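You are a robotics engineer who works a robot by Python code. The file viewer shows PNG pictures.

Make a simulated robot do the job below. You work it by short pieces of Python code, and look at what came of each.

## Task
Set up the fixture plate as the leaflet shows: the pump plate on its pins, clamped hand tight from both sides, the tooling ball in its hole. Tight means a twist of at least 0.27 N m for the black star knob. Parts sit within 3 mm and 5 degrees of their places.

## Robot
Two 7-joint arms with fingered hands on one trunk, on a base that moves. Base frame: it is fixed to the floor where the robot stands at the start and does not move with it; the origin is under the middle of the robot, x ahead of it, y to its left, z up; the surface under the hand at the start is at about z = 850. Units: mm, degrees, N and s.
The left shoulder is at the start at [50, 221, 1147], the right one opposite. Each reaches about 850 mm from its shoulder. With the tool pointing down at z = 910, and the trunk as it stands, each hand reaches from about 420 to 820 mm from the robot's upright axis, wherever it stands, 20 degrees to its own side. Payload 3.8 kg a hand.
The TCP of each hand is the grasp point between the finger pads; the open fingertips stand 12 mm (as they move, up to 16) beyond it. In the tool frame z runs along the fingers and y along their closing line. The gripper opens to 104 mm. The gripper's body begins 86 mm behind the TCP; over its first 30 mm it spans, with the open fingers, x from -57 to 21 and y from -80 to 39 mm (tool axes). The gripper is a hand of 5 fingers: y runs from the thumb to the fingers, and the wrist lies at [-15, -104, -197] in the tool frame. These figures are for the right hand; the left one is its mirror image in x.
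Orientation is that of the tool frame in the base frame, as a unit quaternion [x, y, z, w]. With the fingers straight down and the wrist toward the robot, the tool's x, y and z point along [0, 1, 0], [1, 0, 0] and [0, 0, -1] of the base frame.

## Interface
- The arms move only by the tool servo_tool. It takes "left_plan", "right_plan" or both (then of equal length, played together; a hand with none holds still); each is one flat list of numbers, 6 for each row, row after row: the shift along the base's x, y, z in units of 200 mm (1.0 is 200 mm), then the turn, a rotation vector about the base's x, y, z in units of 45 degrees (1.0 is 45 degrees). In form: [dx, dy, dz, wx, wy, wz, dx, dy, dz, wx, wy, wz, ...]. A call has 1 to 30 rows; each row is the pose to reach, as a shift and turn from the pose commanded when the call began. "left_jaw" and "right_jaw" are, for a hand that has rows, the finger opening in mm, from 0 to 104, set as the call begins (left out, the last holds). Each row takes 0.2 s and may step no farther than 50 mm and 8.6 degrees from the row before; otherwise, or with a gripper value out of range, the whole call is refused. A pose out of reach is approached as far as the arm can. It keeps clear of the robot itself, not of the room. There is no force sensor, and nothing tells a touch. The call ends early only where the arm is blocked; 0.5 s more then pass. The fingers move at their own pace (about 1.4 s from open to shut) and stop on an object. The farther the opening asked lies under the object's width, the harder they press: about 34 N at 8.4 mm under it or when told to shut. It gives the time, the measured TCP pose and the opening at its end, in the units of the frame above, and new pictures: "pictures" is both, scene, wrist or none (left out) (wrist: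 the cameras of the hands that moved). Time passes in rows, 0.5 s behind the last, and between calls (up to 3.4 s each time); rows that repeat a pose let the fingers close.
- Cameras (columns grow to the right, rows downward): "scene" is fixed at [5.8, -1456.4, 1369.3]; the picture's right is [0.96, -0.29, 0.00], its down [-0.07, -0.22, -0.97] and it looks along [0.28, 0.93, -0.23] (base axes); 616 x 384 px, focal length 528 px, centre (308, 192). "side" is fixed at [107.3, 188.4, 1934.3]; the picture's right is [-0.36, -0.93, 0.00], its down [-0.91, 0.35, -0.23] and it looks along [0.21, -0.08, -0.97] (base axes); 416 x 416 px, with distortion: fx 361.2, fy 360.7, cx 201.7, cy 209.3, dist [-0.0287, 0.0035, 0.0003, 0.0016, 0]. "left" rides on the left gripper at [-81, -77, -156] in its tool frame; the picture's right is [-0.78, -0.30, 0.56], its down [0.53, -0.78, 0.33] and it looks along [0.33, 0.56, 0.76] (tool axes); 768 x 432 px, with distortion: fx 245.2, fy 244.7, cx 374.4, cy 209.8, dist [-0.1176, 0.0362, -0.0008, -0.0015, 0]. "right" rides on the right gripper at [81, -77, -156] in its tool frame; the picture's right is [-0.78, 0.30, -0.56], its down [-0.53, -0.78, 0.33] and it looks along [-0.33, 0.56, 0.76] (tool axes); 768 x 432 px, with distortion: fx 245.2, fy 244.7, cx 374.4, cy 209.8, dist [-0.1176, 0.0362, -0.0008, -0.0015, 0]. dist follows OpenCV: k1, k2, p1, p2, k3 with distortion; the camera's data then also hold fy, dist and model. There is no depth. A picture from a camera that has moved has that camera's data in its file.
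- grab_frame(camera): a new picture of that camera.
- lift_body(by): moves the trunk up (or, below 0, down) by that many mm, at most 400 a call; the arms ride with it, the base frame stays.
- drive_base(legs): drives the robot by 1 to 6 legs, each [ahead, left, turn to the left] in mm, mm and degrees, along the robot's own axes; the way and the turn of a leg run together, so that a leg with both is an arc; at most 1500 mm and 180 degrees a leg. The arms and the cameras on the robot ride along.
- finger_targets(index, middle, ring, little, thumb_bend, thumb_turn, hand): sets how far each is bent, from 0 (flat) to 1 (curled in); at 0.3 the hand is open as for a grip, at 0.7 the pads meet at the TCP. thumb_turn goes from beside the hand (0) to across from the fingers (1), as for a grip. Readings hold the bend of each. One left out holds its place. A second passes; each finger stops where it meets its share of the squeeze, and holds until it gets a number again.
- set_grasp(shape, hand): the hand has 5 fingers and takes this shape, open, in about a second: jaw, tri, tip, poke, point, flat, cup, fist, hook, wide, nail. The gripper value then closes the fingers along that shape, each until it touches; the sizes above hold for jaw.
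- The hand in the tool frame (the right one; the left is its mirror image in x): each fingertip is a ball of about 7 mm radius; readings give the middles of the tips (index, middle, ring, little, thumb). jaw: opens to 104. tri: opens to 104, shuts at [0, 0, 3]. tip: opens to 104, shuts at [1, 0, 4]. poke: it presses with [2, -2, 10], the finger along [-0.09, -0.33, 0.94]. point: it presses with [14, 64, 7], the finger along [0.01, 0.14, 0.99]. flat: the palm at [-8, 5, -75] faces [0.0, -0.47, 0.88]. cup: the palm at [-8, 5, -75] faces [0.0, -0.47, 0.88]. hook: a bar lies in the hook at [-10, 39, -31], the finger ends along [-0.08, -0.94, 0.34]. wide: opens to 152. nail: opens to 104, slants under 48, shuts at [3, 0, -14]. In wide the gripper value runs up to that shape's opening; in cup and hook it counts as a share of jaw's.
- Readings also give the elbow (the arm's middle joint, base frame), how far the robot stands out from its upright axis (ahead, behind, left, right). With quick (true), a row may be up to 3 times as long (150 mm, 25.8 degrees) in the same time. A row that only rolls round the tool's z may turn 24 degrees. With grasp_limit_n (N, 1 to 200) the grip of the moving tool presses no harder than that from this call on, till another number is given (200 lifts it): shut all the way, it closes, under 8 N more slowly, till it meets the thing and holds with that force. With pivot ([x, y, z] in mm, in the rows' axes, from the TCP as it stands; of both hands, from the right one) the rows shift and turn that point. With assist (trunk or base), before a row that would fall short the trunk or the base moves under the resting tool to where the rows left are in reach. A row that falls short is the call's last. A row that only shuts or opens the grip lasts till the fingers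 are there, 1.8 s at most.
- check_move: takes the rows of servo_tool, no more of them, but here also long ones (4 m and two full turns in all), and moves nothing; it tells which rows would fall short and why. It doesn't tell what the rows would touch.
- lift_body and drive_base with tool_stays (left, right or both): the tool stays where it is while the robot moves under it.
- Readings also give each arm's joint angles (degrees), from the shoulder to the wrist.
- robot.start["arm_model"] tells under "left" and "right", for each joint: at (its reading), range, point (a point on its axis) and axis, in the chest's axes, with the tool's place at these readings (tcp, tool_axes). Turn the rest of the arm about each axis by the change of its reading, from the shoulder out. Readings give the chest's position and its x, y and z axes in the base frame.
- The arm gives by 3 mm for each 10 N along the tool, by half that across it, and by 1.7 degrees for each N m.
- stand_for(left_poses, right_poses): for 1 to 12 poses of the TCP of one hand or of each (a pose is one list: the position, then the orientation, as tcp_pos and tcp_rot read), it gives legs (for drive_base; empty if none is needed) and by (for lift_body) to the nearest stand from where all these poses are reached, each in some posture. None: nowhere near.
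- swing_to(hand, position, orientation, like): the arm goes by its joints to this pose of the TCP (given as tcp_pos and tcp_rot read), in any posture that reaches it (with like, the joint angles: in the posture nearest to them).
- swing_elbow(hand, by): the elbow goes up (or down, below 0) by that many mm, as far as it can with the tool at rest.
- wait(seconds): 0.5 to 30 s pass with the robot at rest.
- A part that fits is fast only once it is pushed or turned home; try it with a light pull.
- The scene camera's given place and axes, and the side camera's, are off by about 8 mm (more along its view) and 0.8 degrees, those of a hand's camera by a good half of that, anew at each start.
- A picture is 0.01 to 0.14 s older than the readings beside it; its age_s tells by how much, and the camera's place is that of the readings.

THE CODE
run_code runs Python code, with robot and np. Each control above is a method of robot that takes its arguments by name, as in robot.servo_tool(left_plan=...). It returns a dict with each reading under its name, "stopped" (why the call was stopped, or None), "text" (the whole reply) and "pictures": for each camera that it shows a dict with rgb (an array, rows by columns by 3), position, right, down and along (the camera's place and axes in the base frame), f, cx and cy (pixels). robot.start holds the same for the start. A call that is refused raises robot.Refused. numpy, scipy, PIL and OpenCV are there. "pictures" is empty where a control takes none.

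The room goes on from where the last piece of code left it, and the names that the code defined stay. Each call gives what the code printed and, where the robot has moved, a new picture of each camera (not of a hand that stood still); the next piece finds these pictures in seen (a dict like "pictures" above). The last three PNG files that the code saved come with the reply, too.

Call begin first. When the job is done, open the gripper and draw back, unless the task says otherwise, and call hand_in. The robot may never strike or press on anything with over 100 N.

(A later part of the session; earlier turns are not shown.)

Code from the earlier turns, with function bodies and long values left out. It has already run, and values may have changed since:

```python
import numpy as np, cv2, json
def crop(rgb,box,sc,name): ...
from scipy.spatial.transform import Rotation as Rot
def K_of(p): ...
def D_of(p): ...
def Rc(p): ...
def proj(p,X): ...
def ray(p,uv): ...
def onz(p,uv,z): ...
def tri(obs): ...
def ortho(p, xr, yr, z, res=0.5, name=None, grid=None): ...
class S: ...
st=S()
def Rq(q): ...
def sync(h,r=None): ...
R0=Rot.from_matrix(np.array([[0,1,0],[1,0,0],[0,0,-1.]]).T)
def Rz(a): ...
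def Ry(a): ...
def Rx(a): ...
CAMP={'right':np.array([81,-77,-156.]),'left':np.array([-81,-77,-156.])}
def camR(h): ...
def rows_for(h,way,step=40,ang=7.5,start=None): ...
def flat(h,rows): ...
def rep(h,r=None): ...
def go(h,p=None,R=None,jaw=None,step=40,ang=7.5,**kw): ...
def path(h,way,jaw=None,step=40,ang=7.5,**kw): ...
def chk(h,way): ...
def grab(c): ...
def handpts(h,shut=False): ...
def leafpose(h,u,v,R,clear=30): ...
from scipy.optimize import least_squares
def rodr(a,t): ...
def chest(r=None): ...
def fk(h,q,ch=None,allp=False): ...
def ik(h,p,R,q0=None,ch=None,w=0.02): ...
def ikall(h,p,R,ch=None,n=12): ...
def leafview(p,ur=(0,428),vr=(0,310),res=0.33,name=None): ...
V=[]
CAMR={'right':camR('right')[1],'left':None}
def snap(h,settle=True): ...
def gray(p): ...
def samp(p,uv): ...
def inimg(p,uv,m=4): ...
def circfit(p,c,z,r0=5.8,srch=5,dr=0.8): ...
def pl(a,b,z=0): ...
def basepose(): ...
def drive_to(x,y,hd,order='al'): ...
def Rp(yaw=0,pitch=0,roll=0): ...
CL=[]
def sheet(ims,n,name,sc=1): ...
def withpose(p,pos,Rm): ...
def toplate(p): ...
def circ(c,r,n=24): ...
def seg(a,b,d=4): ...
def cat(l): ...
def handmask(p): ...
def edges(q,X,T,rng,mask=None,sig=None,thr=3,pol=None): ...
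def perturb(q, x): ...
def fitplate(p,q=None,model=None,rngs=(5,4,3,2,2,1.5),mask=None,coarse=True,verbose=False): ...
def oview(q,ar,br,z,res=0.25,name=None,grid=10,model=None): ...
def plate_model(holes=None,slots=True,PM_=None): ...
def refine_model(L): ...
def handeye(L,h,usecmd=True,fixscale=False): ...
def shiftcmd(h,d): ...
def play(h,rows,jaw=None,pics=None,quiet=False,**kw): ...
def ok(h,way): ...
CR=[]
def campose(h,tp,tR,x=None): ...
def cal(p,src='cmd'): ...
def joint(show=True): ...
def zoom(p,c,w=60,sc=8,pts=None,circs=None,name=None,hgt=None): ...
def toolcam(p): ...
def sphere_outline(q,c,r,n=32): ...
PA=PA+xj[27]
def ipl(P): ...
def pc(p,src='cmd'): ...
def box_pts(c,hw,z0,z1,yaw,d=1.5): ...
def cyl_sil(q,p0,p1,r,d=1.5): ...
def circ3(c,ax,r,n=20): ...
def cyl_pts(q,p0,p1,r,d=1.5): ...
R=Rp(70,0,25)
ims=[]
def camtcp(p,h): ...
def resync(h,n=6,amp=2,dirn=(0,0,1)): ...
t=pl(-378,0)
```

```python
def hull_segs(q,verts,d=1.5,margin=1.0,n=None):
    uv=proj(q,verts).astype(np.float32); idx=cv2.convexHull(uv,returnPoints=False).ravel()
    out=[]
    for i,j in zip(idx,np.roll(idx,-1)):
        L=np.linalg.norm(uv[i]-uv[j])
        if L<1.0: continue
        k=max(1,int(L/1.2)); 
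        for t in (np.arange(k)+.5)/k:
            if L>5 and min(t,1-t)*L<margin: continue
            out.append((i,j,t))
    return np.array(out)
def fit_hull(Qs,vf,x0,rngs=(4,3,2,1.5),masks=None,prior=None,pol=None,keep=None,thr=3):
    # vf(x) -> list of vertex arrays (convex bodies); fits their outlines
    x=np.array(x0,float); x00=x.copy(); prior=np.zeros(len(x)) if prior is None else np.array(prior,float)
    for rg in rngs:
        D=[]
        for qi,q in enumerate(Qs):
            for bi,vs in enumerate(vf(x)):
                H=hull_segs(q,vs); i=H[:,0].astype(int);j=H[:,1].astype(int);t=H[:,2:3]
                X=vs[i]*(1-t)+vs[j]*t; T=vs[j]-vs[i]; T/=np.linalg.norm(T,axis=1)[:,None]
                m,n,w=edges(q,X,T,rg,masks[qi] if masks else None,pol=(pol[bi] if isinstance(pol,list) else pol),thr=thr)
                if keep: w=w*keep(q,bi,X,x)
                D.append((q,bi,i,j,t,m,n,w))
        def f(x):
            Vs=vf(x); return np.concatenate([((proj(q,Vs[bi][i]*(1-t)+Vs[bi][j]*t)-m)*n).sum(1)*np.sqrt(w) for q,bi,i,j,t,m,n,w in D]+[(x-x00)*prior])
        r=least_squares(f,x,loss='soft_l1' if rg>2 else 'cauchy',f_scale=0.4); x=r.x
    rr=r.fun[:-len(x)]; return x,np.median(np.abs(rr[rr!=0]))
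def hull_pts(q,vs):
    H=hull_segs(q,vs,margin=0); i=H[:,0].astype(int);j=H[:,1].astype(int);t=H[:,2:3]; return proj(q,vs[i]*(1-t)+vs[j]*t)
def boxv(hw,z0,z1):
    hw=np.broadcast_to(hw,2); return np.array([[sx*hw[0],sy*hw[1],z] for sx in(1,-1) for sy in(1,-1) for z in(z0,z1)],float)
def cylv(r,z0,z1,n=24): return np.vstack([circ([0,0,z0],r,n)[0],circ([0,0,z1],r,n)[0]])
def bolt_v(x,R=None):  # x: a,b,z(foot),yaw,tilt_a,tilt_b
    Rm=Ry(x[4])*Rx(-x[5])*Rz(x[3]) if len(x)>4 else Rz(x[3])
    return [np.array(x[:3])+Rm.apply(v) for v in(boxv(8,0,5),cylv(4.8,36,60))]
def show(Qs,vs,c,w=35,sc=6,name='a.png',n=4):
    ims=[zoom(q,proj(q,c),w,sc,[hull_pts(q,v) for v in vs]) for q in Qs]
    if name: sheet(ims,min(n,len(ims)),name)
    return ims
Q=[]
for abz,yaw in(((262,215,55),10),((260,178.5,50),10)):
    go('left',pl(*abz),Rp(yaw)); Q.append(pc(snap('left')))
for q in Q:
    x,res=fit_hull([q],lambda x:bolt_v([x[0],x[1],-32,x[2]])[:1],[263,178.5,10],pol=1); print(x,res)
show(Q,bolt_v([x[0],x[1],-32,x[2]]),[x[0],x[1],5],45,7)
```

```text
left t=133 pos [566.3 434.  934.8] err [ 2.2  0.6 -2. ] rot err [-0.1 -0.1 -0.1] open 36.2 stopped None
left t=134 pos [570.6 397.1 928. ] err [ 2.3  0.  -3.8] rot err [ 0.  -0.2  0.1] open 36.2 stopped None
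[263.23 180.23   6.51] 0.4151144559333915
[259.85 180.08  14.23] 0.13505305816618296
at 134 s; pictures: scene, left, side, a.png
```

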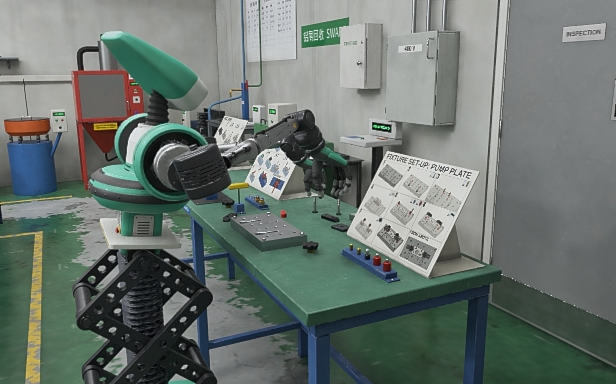

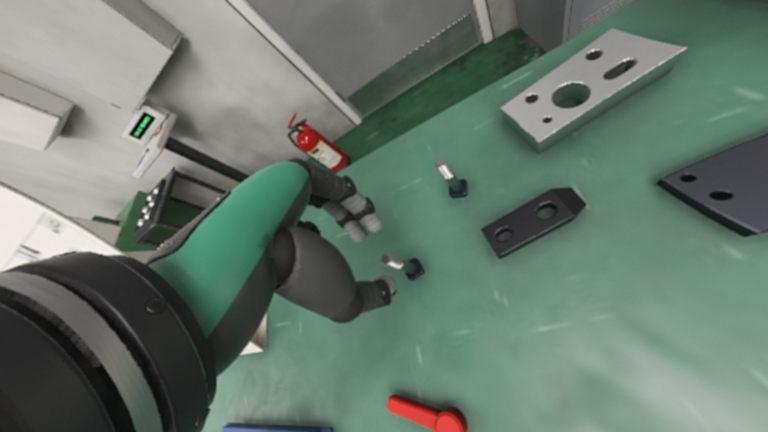

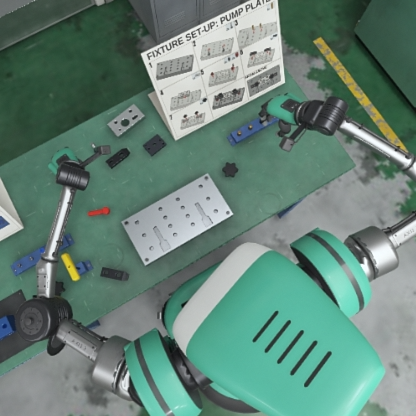

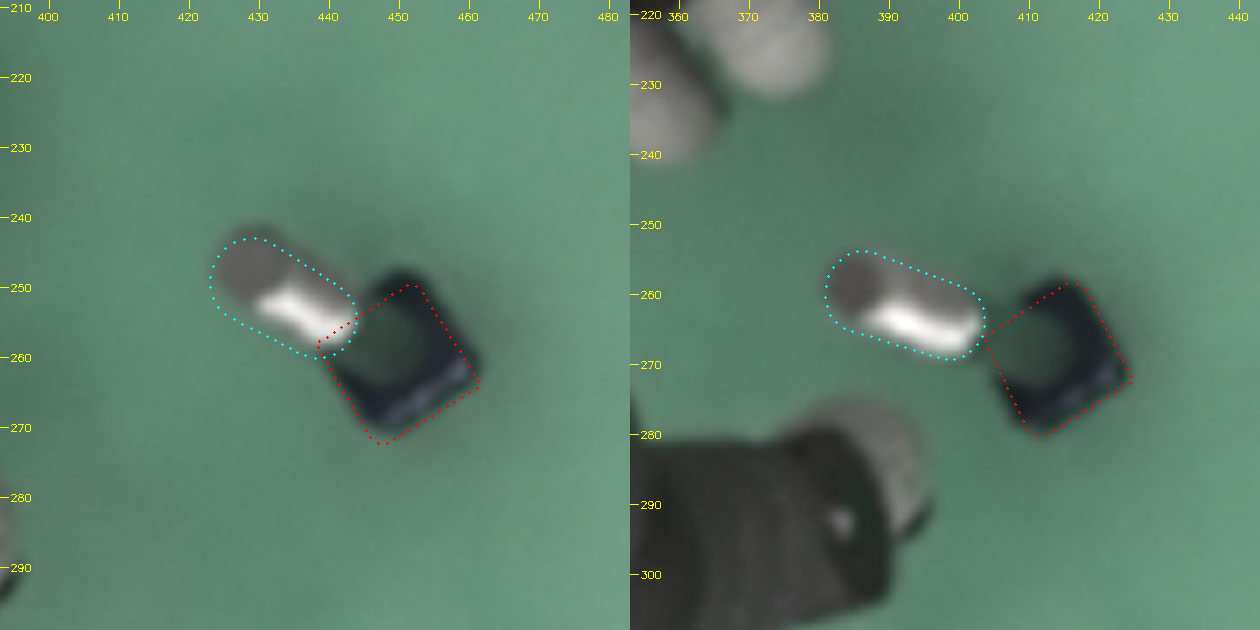

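```python
def est(p):
    t2,R2=camtcp(p,p['h']); R=Rot.concatenate([p['tR'],R2]).mean()
    return 0.35*(p['tp']+t2)+0.3*p['cmd'][0],R
def cal(p,src='est'):
    tp,tR=p['cmd'] if src=='cmd' else est(p)
    return withpose(p,*campose(p['h'],tp,tR))
def pc(p,src='est'): return toplate(cal(p,src))
def cur(h):
    p,R=st.cmd[h]; return ipl(p)
resync('left',8)
go('left',pl(259,179,50),Rp(12)); p=snap('left'); q=pc(p,'cmd')
x,res=fit_hull([q],lambda x:bolt_v([x[0],x[1],-32,x[2]])[:1],[261,179.5,12],pol=1); print(x,res)
show([q],bolt_v([x[0],x[1],-32,x[2]]),[x[0],x[1],5],45,7)
for p in V[-3:]:
    print(fit_hull([pc(p)],lambda x:bolt_v([x[0],x[1],-32,x[2]])[:1],[261,179.5,12],pol=1))
```

```text
resync left [ 0.73  0.16 -0.72  0.   -0.26 -0.12] sd [0.93 0.77 1.13 0.06 0.06 0.04]
left t=139 pos [567.2 397.4 932.9] err [ 0.  -0.   1.1] rot err [ 0.1  0.2 -0.2] open 36.2 stopped None
[261.92 177.64  15.29] 0.32358948312035596
(array([261.79, 178.06,  16.94]), np.float64(0.1564780948167321))
(array([261.09, 178.76,  14.56]), np.float64(0.20661033848329596))
(array([261.71, 178.39,  15.17]), np.float64(0.31712270717412977))
at 140 s; pictures: scene, left, side, a.png
```

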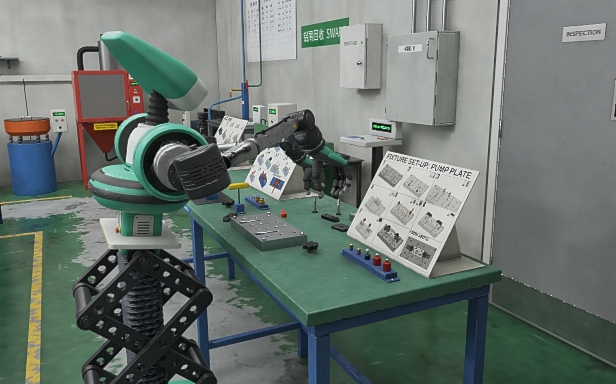

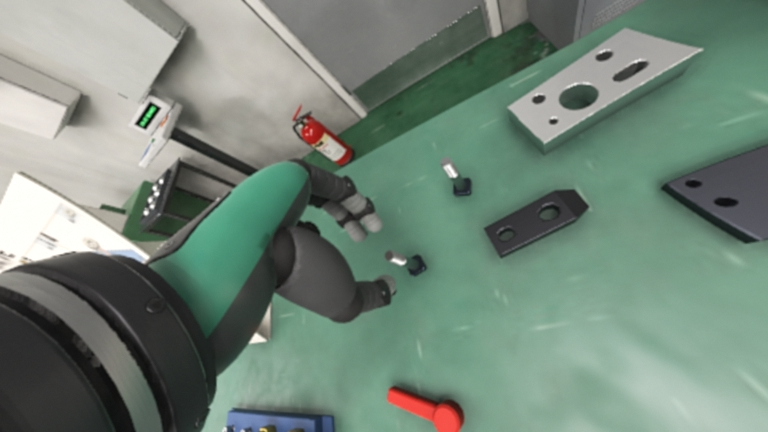

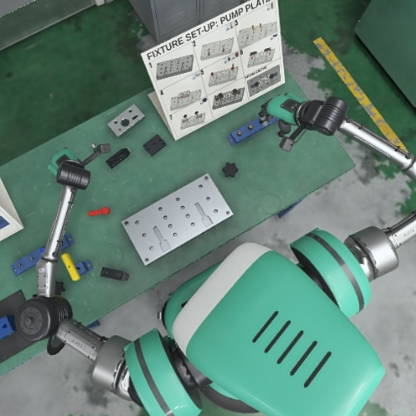

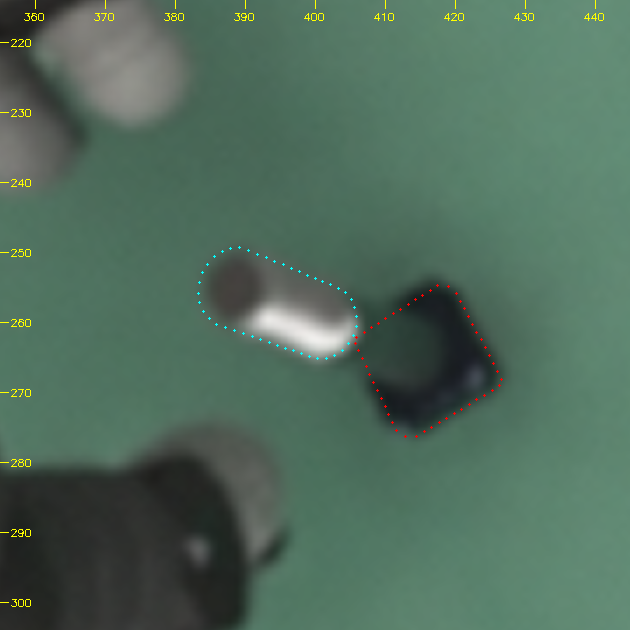

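```python
def gp(ab,z,yaw,off=1.9,offx=0):
    d=Rz(yaw).apply([-off,offx,0]); return pl(ab[0]+d[0],ab[1]+d[1],z)
def tipsw(q,p):
    tp,tR=p['cmd']; return [ipl(tp+tR.apply(t)) for t in p['tips']]
go('left',gp((261.7,178.2),45,15),Rp(15),quiet=True)
go('left',gp((261.7,178.2),22,15),Rp(15),step=8)
go('left',None,None,jaw=18)
p=snap('left'); q=pc(p,'cmd'); print(p['tips'])
x,res=fit_hull([q],lambda x:bolt_v([x[0],x[1],-32,x[2]])[:1],[261.7,178.2,15],pol=1); print(x,res)
show([q],bolt_v([261.7,178.2,-32,15]),[x[0],x[1],10],45,9)
```

```text
left t=141 pos [569.9 395.7 903.6] err [ 1.6 -0.6 -0.2] rot err [ 0.1  0.2 -0. ] open 36.2 stopped None
left t=143 pos [569.8 395.8 903.5] err [ 1.5 -0.5 -0.3] rot err [ 0.1  0.2 -0. ] open 16.2 stopped None
[[ -8.4  15.7   4.2]
 [  8.7  15.2   4.6]
 [ 24.8  -7.3 -55.5]
 [ 35.3  -7.7 -62.2]
 [ -0.2 -16.9   3. ]]
[261.65 178.02  14.9 ] 0.18285710776826652
at 143 s; pictures: scene, left, side, a.png
```

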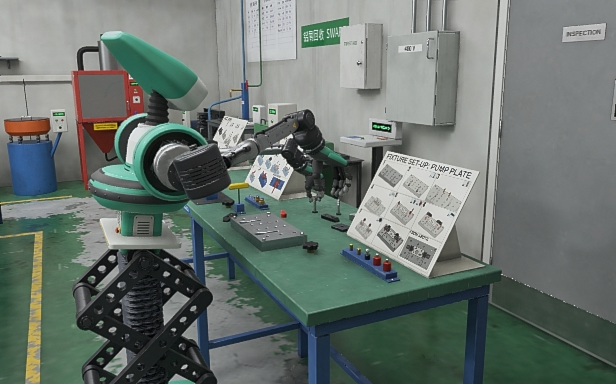

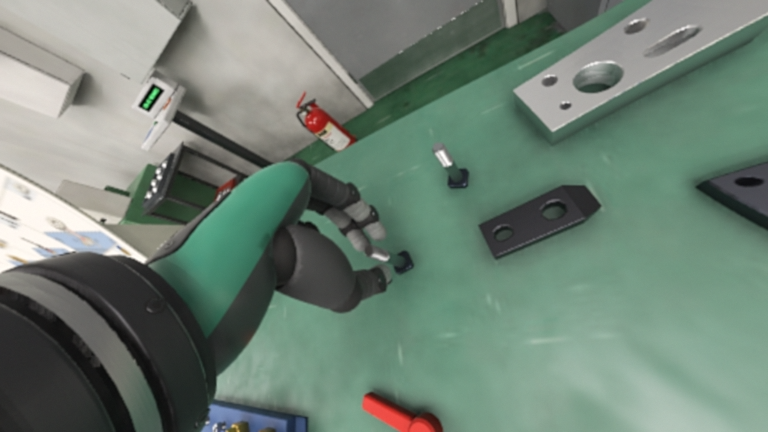

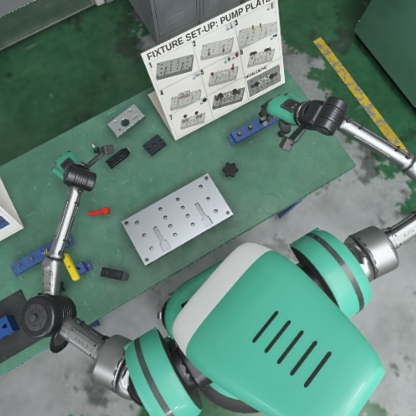

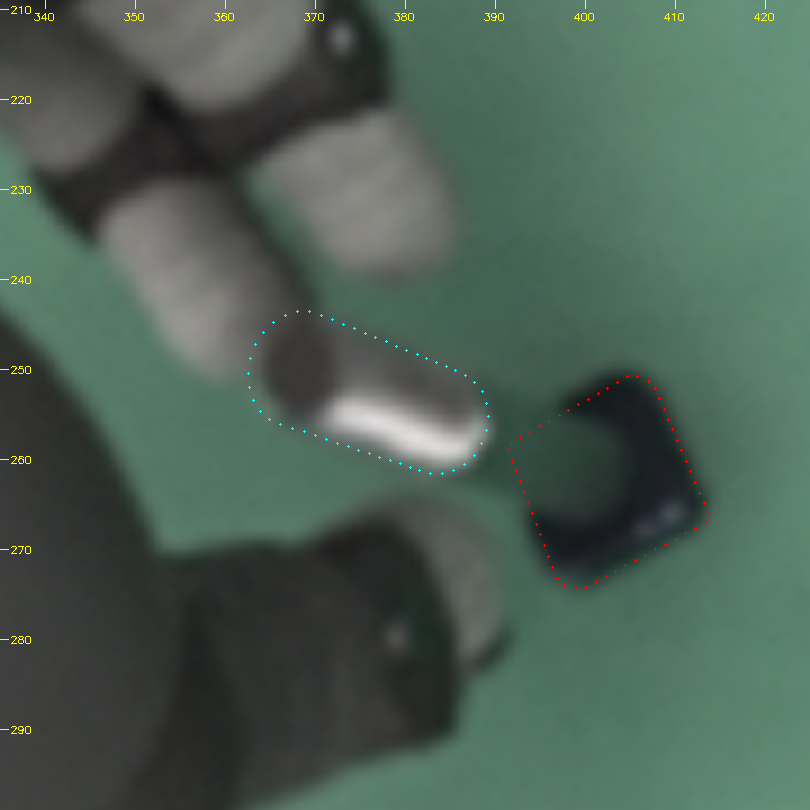

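```python
def hold(h,n,jaw=None,**kw): return play(h,[st.cmd[h]]*n,jaw,**kw)
hold('left',6,jaw=0,grasp_limit_n=20)
p=snap('left'); q=pc(p,'cmd'); print(p['tips'])
x,res=fit_hull([q],lambda x:bolt_v([x[0],x[1],-32,x[2]])[:1],[261.7,178.2,15],pol=1); print(x,res)
show([q],bolt_v([261.7,178.2,-32,15]),[x[0],x[1],10],45,9)
```

```text
left t=145 pos [569.8 395.8 903.3] err [ 1.5 -0.5 -0.5] rot err [ 0.1  0.2 -0. ] open 1.1 stopped None
[[ -9.6   3.9   2.8]
 [ 10.3  -0.2   0.8]
 [ 25.1  -4.9 -64.8]
 [ 36.2  -4.7 -69.4]
 [ -1.8  -1.6   0.1]]
[260.6  178.24  20.69] 0.29115139645585525
at 146 s; pictures: scene, left, side, a.png
```

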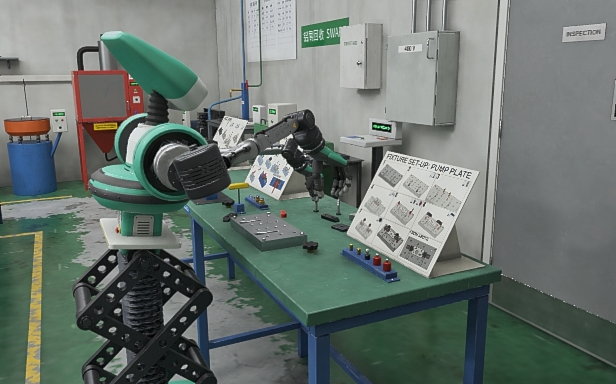

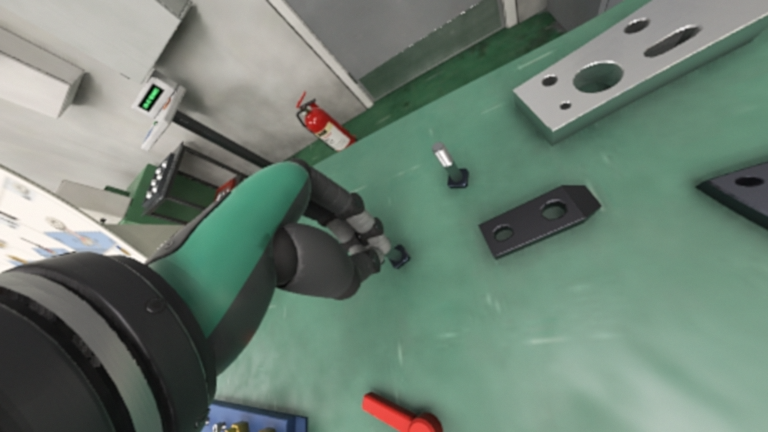

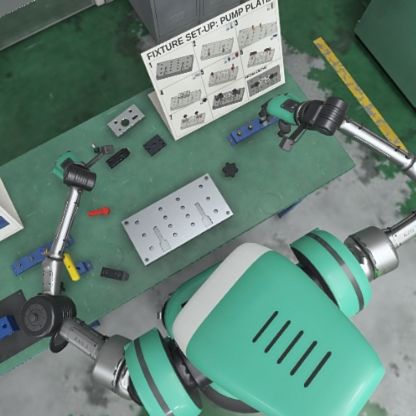

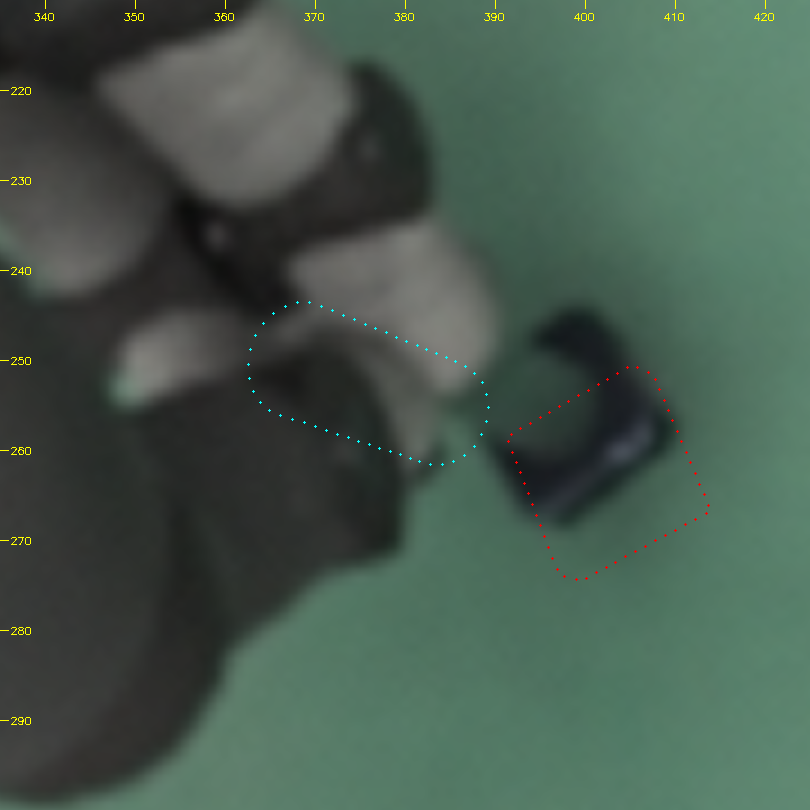

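```python
for j in(6,10,16,26):
    hold('left',3,jaw=j,quiet=True); print(j,st.last['left_opening'],np.array(st.last['left_fingertips'])[[0,1,4]].ravel())
p=snap('left'); q=pc(p,'cmd')
x,res=fit_hull([q],lambda x:bolt_v([x[0],x[1],-32,x[2]])[:1],[267,181,25],pol=1); print(x,res)
show([q],bolt_v([x[0],x[1],-32,x[2]]),[x[0],x[1],10],45,9)
```

```text
6 7.4 [ -9.5  11.5   4.6   8.5  10.7   4.7  -0.2 -11.1   1.6]
10 12.0 [ -9.1  11.6   4.1   8.9  13.2   4.   -0.1 -13.5   2.5]
16 15.7 [ -9.   15.7   4.1   9.4  16.2   4.2   0.2 -15.6   3.3]
26 24.6 [ -8.8  20.    4.9   8.8  20.    4.6  -0.2 -21.1   3.1]
[273.95 182.11  10.67] 0.1384856940915708
at 152 s; pictures: scene, left, side, a.png
```

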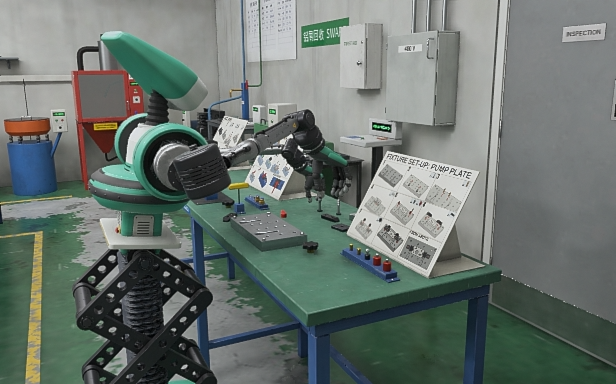

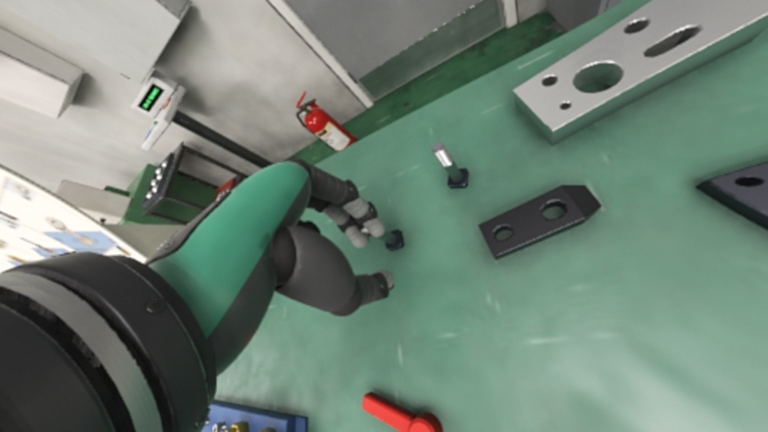

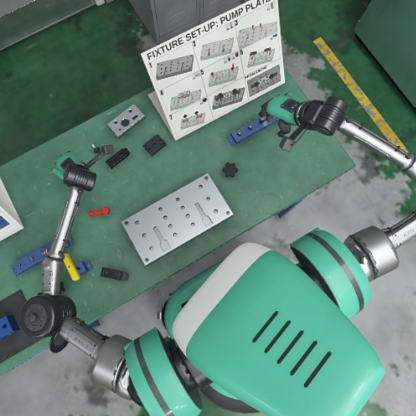

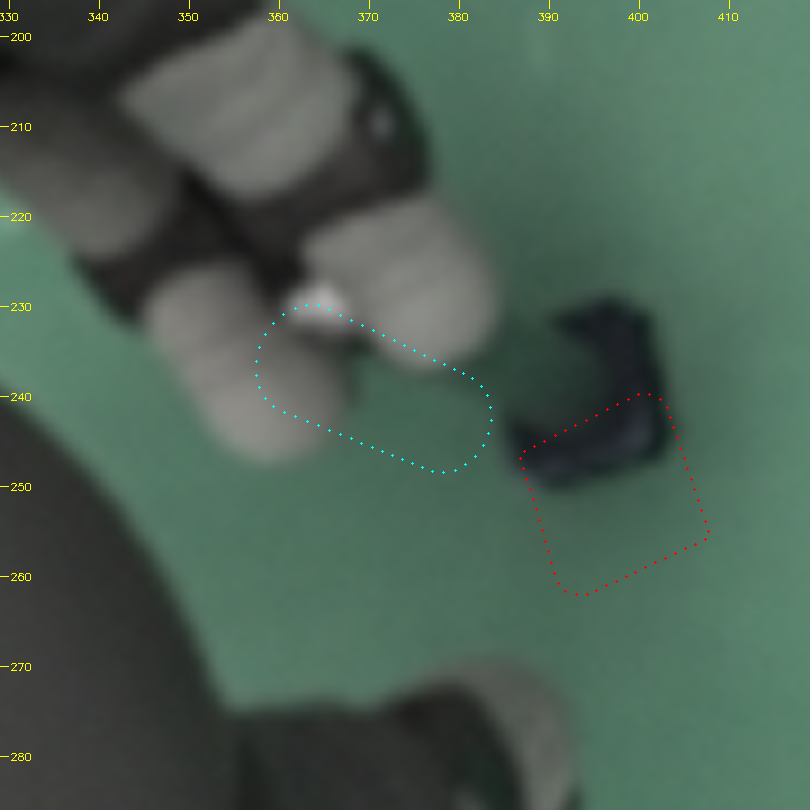

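```python
x,res=fit_hull([q],lambda x:bolt_v([x[0],x[1],-32,x[2]])[:1],[283,185,5],pol=1); print(x,res)
print(onz(q,(364,229),26))
a=show([q],bolt_v([x[0],x[1],-32,x[2]]),[x[0],x[1],10],45,7,None)[0]
sc=grab('scene'); b=zoom(sc,(320,195),35,9)
sheet([a,b],2,'a.png')
```

```text
[284.89 183.74   1.39] 0.2054942932098328
[280.03 181.5   26.  ]
at 152 s; pictures: a.png
```

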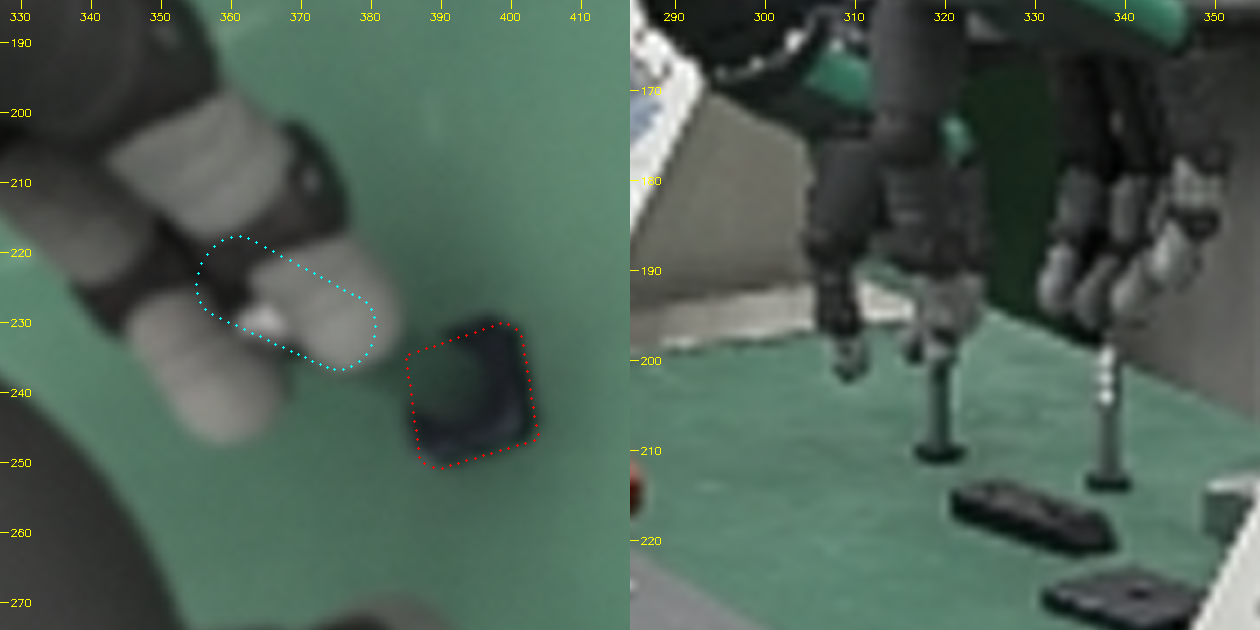

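```python
def rel(h,d,R=None,jaw=None,step=8,**kw):
    return go(h,st.cmd[h][0]+Rz(PA).apply(d),R,jaw,step,**kw)
rel('left',Rz(15).apply([-5,0,0]),step=1.5)
p=snap('left'); q=pc(p,'cmd'); print(p['tips'][[0,1,4]].ravel())
x,res=fit_hull([q],lambda x:bolt_v([x[0],x[1],-32,x[2]])[:1],[283,183,2],pol=1); print(x,res)
a=show([q],bolt_v([x[0],x[1],-32,x[2]]),[x[0],x[1],10],45,7,None)[0]
sc=grab('scene'); b=zoom(sc,(320,195),35,9)
sheet([a,b],2,'a.png')
```

```text
left t=153 pos [563.8 395.7 903.9] err [0.1 1.5 0.1] rot err [ 0.1  0.2 -0. ] open 26.2 stopped None
[ -8.7  19.2   5.3   8.7  20.9   4.8  -0.2 -21.1   3.1]
[281.05 182.31  -6.14] 0.2657914133418348
at 153 s; pictures: scene, left, side, a.png
```

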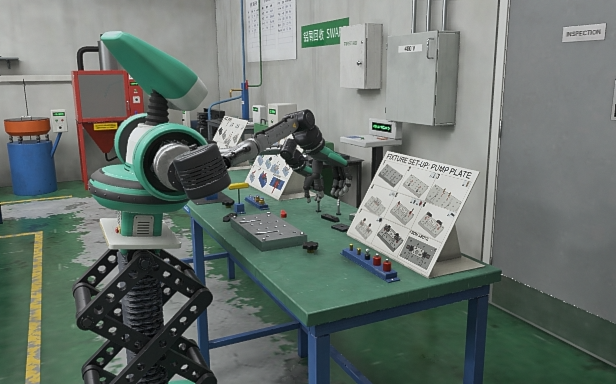

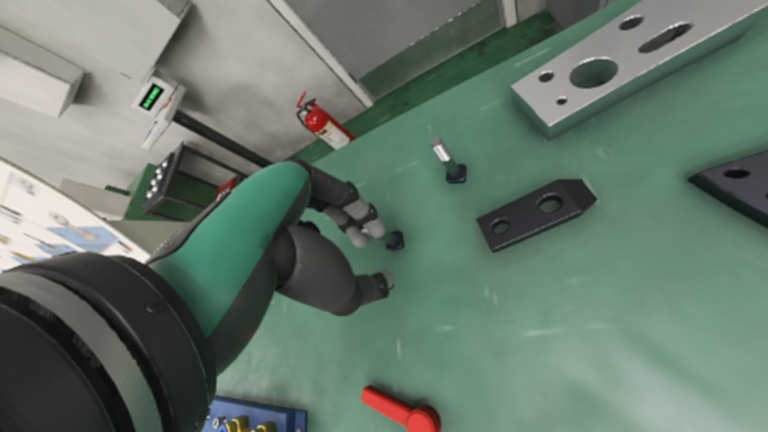

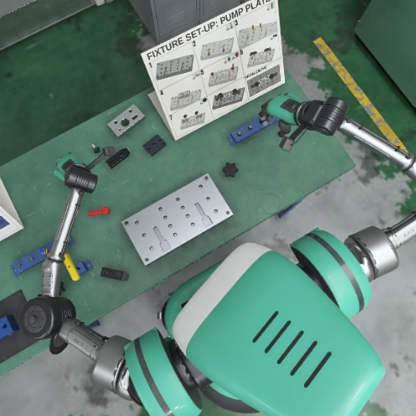

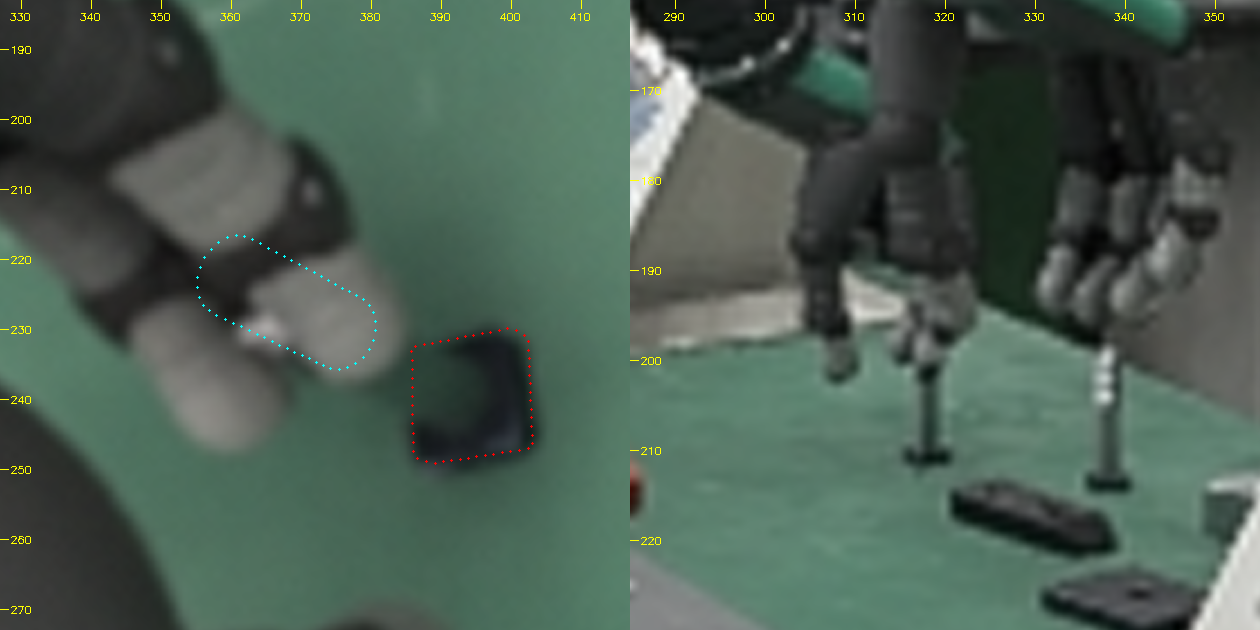

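```python
b=st.last['left_bend']; print(b)
ims=[]
for d in(0.03,0.06,0.10,0.14):
    r=robot.finger_targets(hand='left',index=b[0]-d,middle=b[1]+d); st.last=r
    p=snap('left',False); q=pc(p,'cmd'); print(r['left_bend'],p['tips'][[0,1,4]].ravel())
    ims.append(zoom(q,(380,235),35,5)); ims.append(zoom(grab('scene'),(320,195),25,7))
sheet(ims[0::2]+ims[1::2],4,'a.png')
```

```text
[0.6, 0.6, 0.95, 0.96, 0.61, 1.0]
[0.55, 0.61, 0.95, 0.96, 0.61, 1.0] [ -9.5  24.8   6.5  12.   18.6   4.5  -0.2 -21.1   3.1]
[0.56, 0.64, 0.95, 0.96, 0.61, 1.0] [ -8.9  23.3   5.3  12.1  13.8   4.   -0.2 -21.1   3.1]
[0.5, 0.7, 0.95, 0.96, 0.61, 1.0] [ -6.4  32.4   4.6  11.6   7.2   4.5  -0.2 -21.1   3.1]
[0.46, 0.74, 0.95, 0.96, 0.61, 1.0] [ -5.8  37.6   4.   10.8  -0.8  -2.5  -0.2 -21.1   3.1]
at 158 s; pictures: scene, left, side, a.png
```

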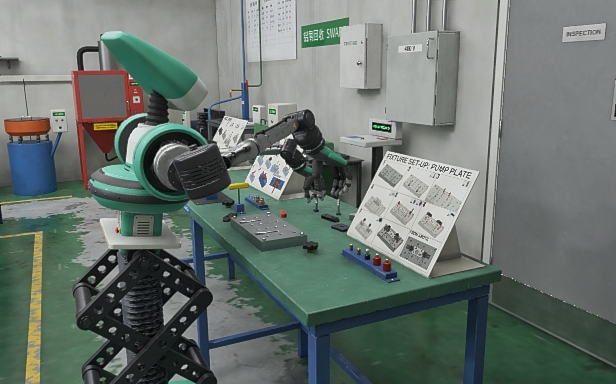

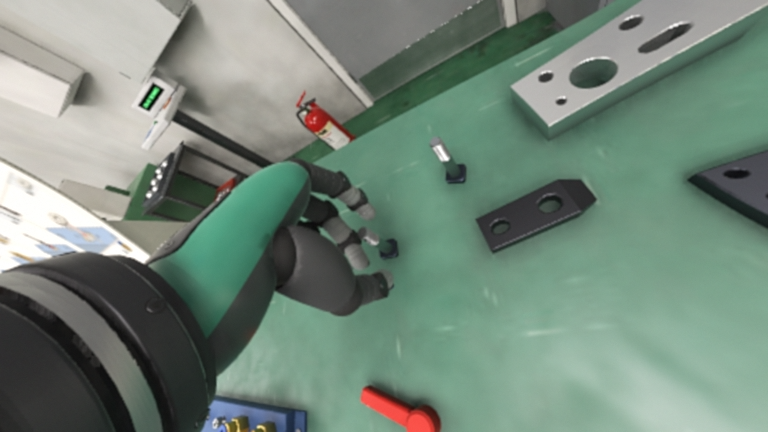

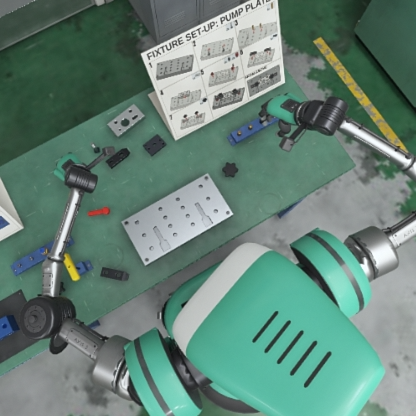

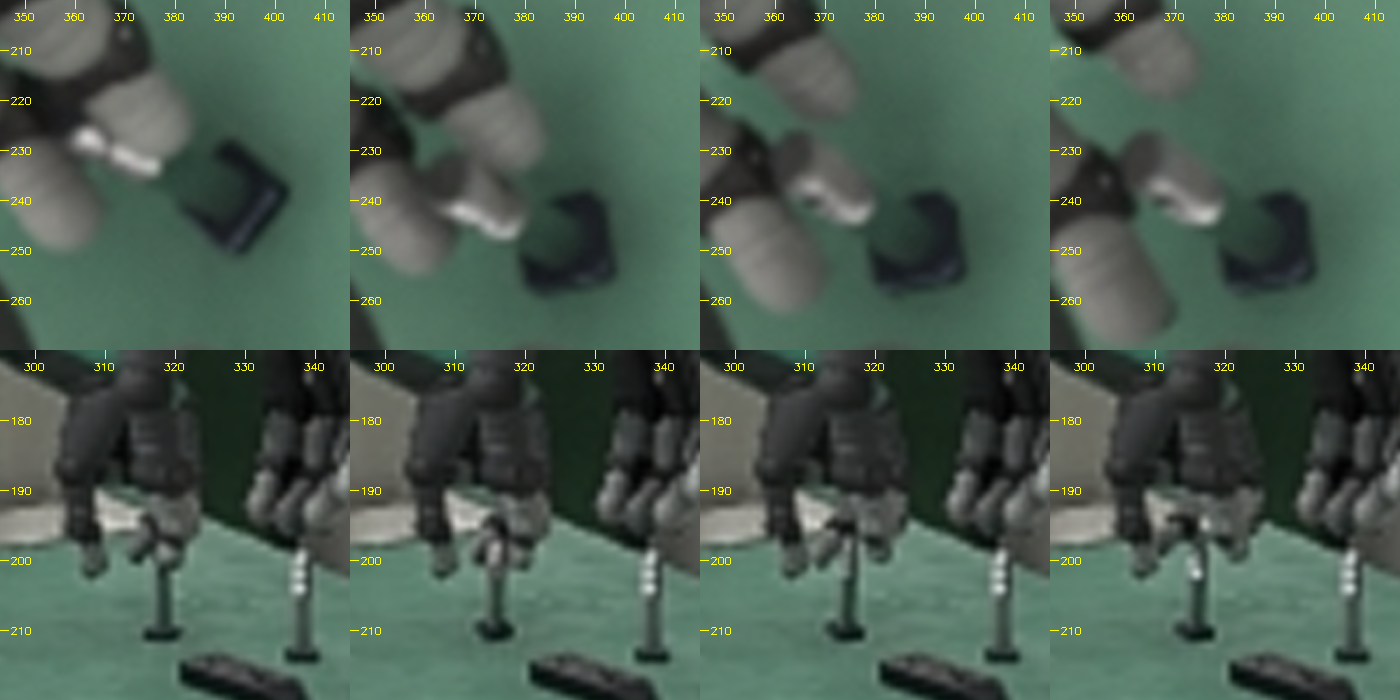

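```python
rel('left',[0,0,8],step=2,quiet=True); rel('left',[0,0,60],step=10)
st.last=robot.set_grasp(shape='tip',hand='left')
go('left',pl(272,187,52),Rp(0),jaw=30)
resync('left',6)
p=snap('left'); q=pc(p,'cmd'); print(p['tips'][[0,4]].ravel())
x,res=fit_hull([q],lambda x:bolt_v([x[0],x[1],-32,x[2]])[:1],[274,187,-2],pol=1); print(x,res)
show([q],bolt_v([x[0],x[1],-32,x[2]]),[x[0],x[1],10],45,7)
```

```text
left t=161 pos [565.  393.7 974.4] err [ 1.3 -0.5  2.6] rot err [ 0.1  0.4 -0. ] open 44.1 stopped None
left t=163 pos [578.5 406.1 933.9] err [-0.2 -1.4  0.1] rot err [0.2 0.  0.3] open 39.0 stopped None
resync left [ 0.35 -0.49  0.28  0.33  0.29  0.31] sd [0.72 0.93 0.83 0.12 0.19 0.04]
[ -0.2  21.    4.   -0.5 -22.6   3.3]
[271.57 189.39  -0.  ] 0.15338312131956802
at 167 s; pictures: scene, left, side, a.png
```

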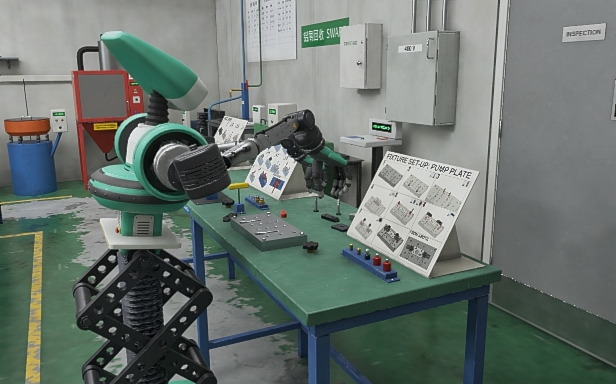

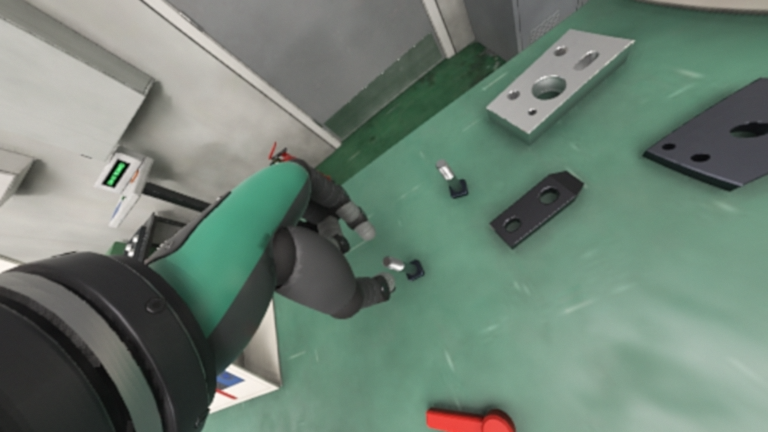

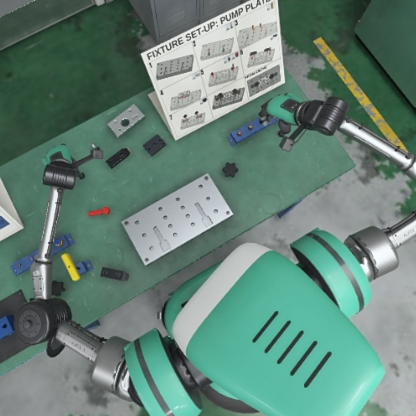

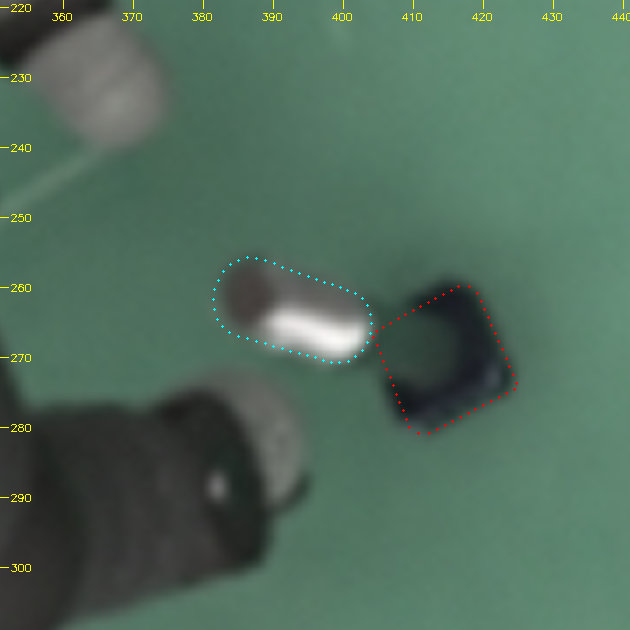

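```python
go('left',gp((271.6,189.4),45,0,-0.4),Rp(0),quiet=True)
go('left',gp((271.6,189.4),22,0,-0.4),Rp(0),step=8)
hold('left',4,jaw=18,quiet=True)
p=snap('left'); q=pc(p,'cmd'); print(p['tips'][[0,4]].ravel())
x,res=fit_hull([q],lambda x:bolt_v([x[0],x[1],-32,x[2]])[:1],[271.6,189.4,0],pol=1); print(x,res)
i1=show([q],bolt_v([x[0],x[1],-32,x[2]]),[x[0],x[1],10],35,9,None)
hold('left',8,jaw=0,grasp_limit_n=6)
p=snap('left'); q=pc(p,'cmd'); print(p['tips'][[0,4]].ravel(),st.last['left_opening'])
x2,res=fit_hull([q],lambda x:bolt_v([x[0],x[1],-32,x[2]])[:1],x,pol=1); print(x2,res)
sheet(i1+show([q],bolt_v([x[0],x[1],-32,x[2]]),[x[0],x[1],10],35,9,None),2,'a.png')
```

```text
left t=169 pos [577.3 412.1 903. ] err [-1.   2.2 -0.8] rot err [-0.3  0.1 -0.3] open 28.7 stopped None
[ -1.   15.8   3.   -0.1 -16.8   3.8]
[272.12 189.98  -0.33] 0.19083890473161103
left t=174 pos [577.5 411.5 902.2] err [-0.8  1.6 -1.6] rot err [-0.3  0.1 -0.3] open 9.4 stopped None
[-0.9 11.3  2.3  0.  -9.5  3.8] 9.4
[272.09 189.98  -0.66] 0.103601340091432
at 174 s; pictures: scene, left, side, a.png
```

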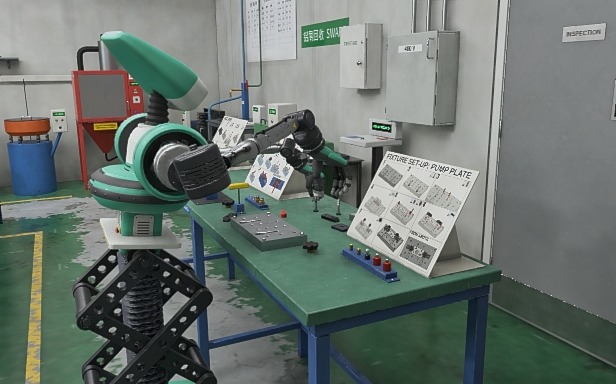

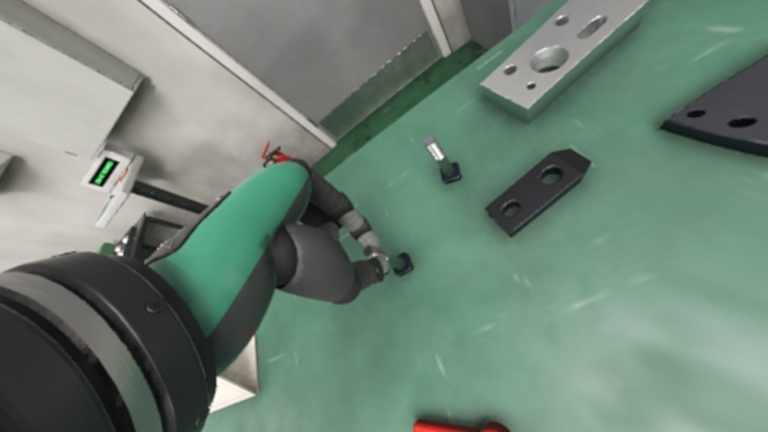

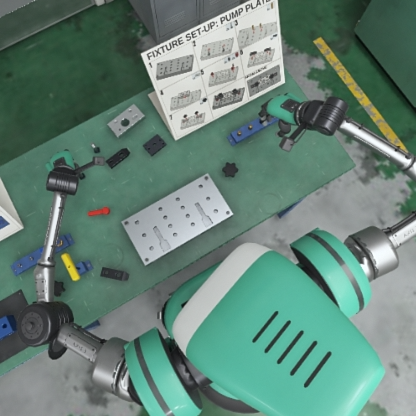

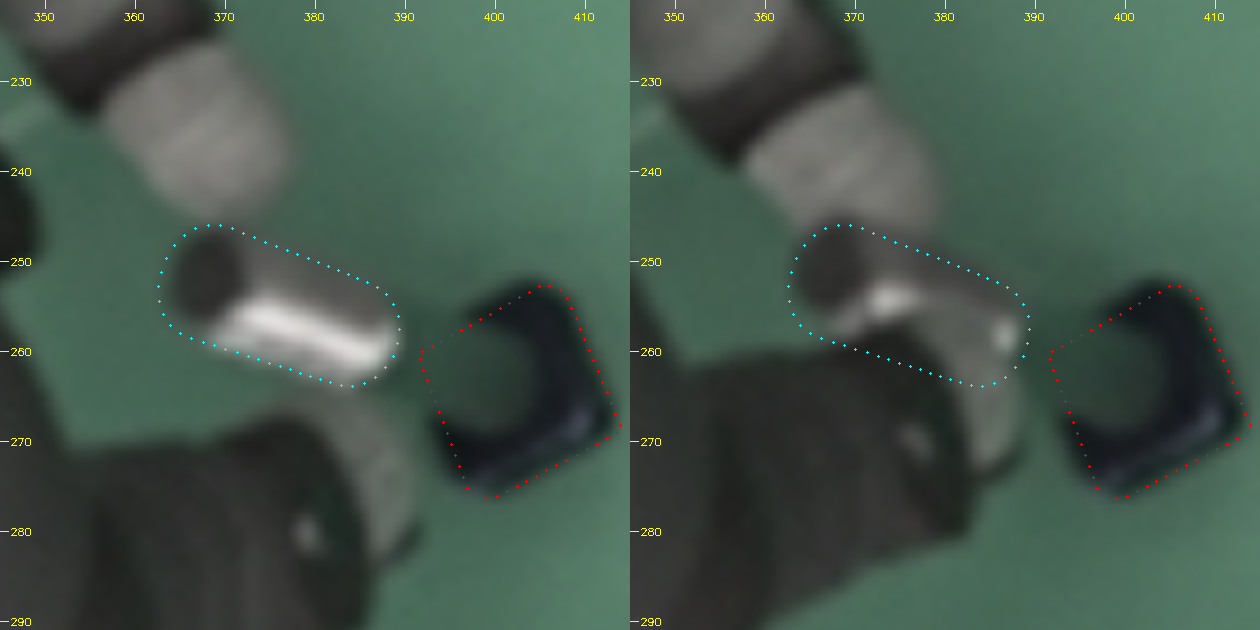

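```python
def tcam(p):
    # camera in a hand frame whose axes are like the plate's at yaw 0 (a = tool y, b = tool x, up = -tool z), origin at the TCP
    return withpose(p,*campose(p['h'],np.zeros(3),R0))
def bolt_in_hand(p,x0,zf=-54):
    q=tcam(p)
    vf=lambda x:bolt_v([x[0],x[1],zf,x[2],np.degrees((0-x[0])/50),np.degrees((0-x[1])/50)])
    x,res=fit_hull([q],lambda x:vf(x)[:1],x0,pol=1); print('foot in hand',x,round(res,2))
    return x,show([q],vf(x),[x[0],x[1],-20],35,7,None)
x,i1=bolt_in_hand(p,[0,0,0])
hold('left',5,jaw=0,grasp_limit_n=12)
p=snap('left'); print(p['tips'][[0,4]].ravel(),st.last['left_opening']); x,i2=bolt_in_hand(p,x)
rel('left',[0,0,12],step=3)
p=snap('left'); print(p['tips'][[0,4]].ravel(),st.last['left_opening']); x,i3=bolt_in_hand(p,x)
sheet(i1+i2+i3,3,'a.png')
```

```text
foot in hand [ 0.09  0.61 -0.57] 0.11
left t=175 pos [577.5 411.5 902.3] err [-0.8  1.6 -1.5] rot err [-0.3  0.1 -0.3] open 8.9 stopped None
[-0.9 11.3  2.3  0.4 -9.6  3.2] 9.0
foot in hand [-0.85  1.42 -2.94] 0.16
left t=177 pos [577.8 411.5 915. ] err [-0.5  1.6 -0.8] rot err [-0.3  0.1 -0.3] open 0.0 stopped None
[-1.8  5.8  4.3  0.8 -2.9  2. ] 0.0
foot in hand [ -4.13   4.11 -29.14] 0.33
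at 178 s; pictures: scene, left, side, a.png
```

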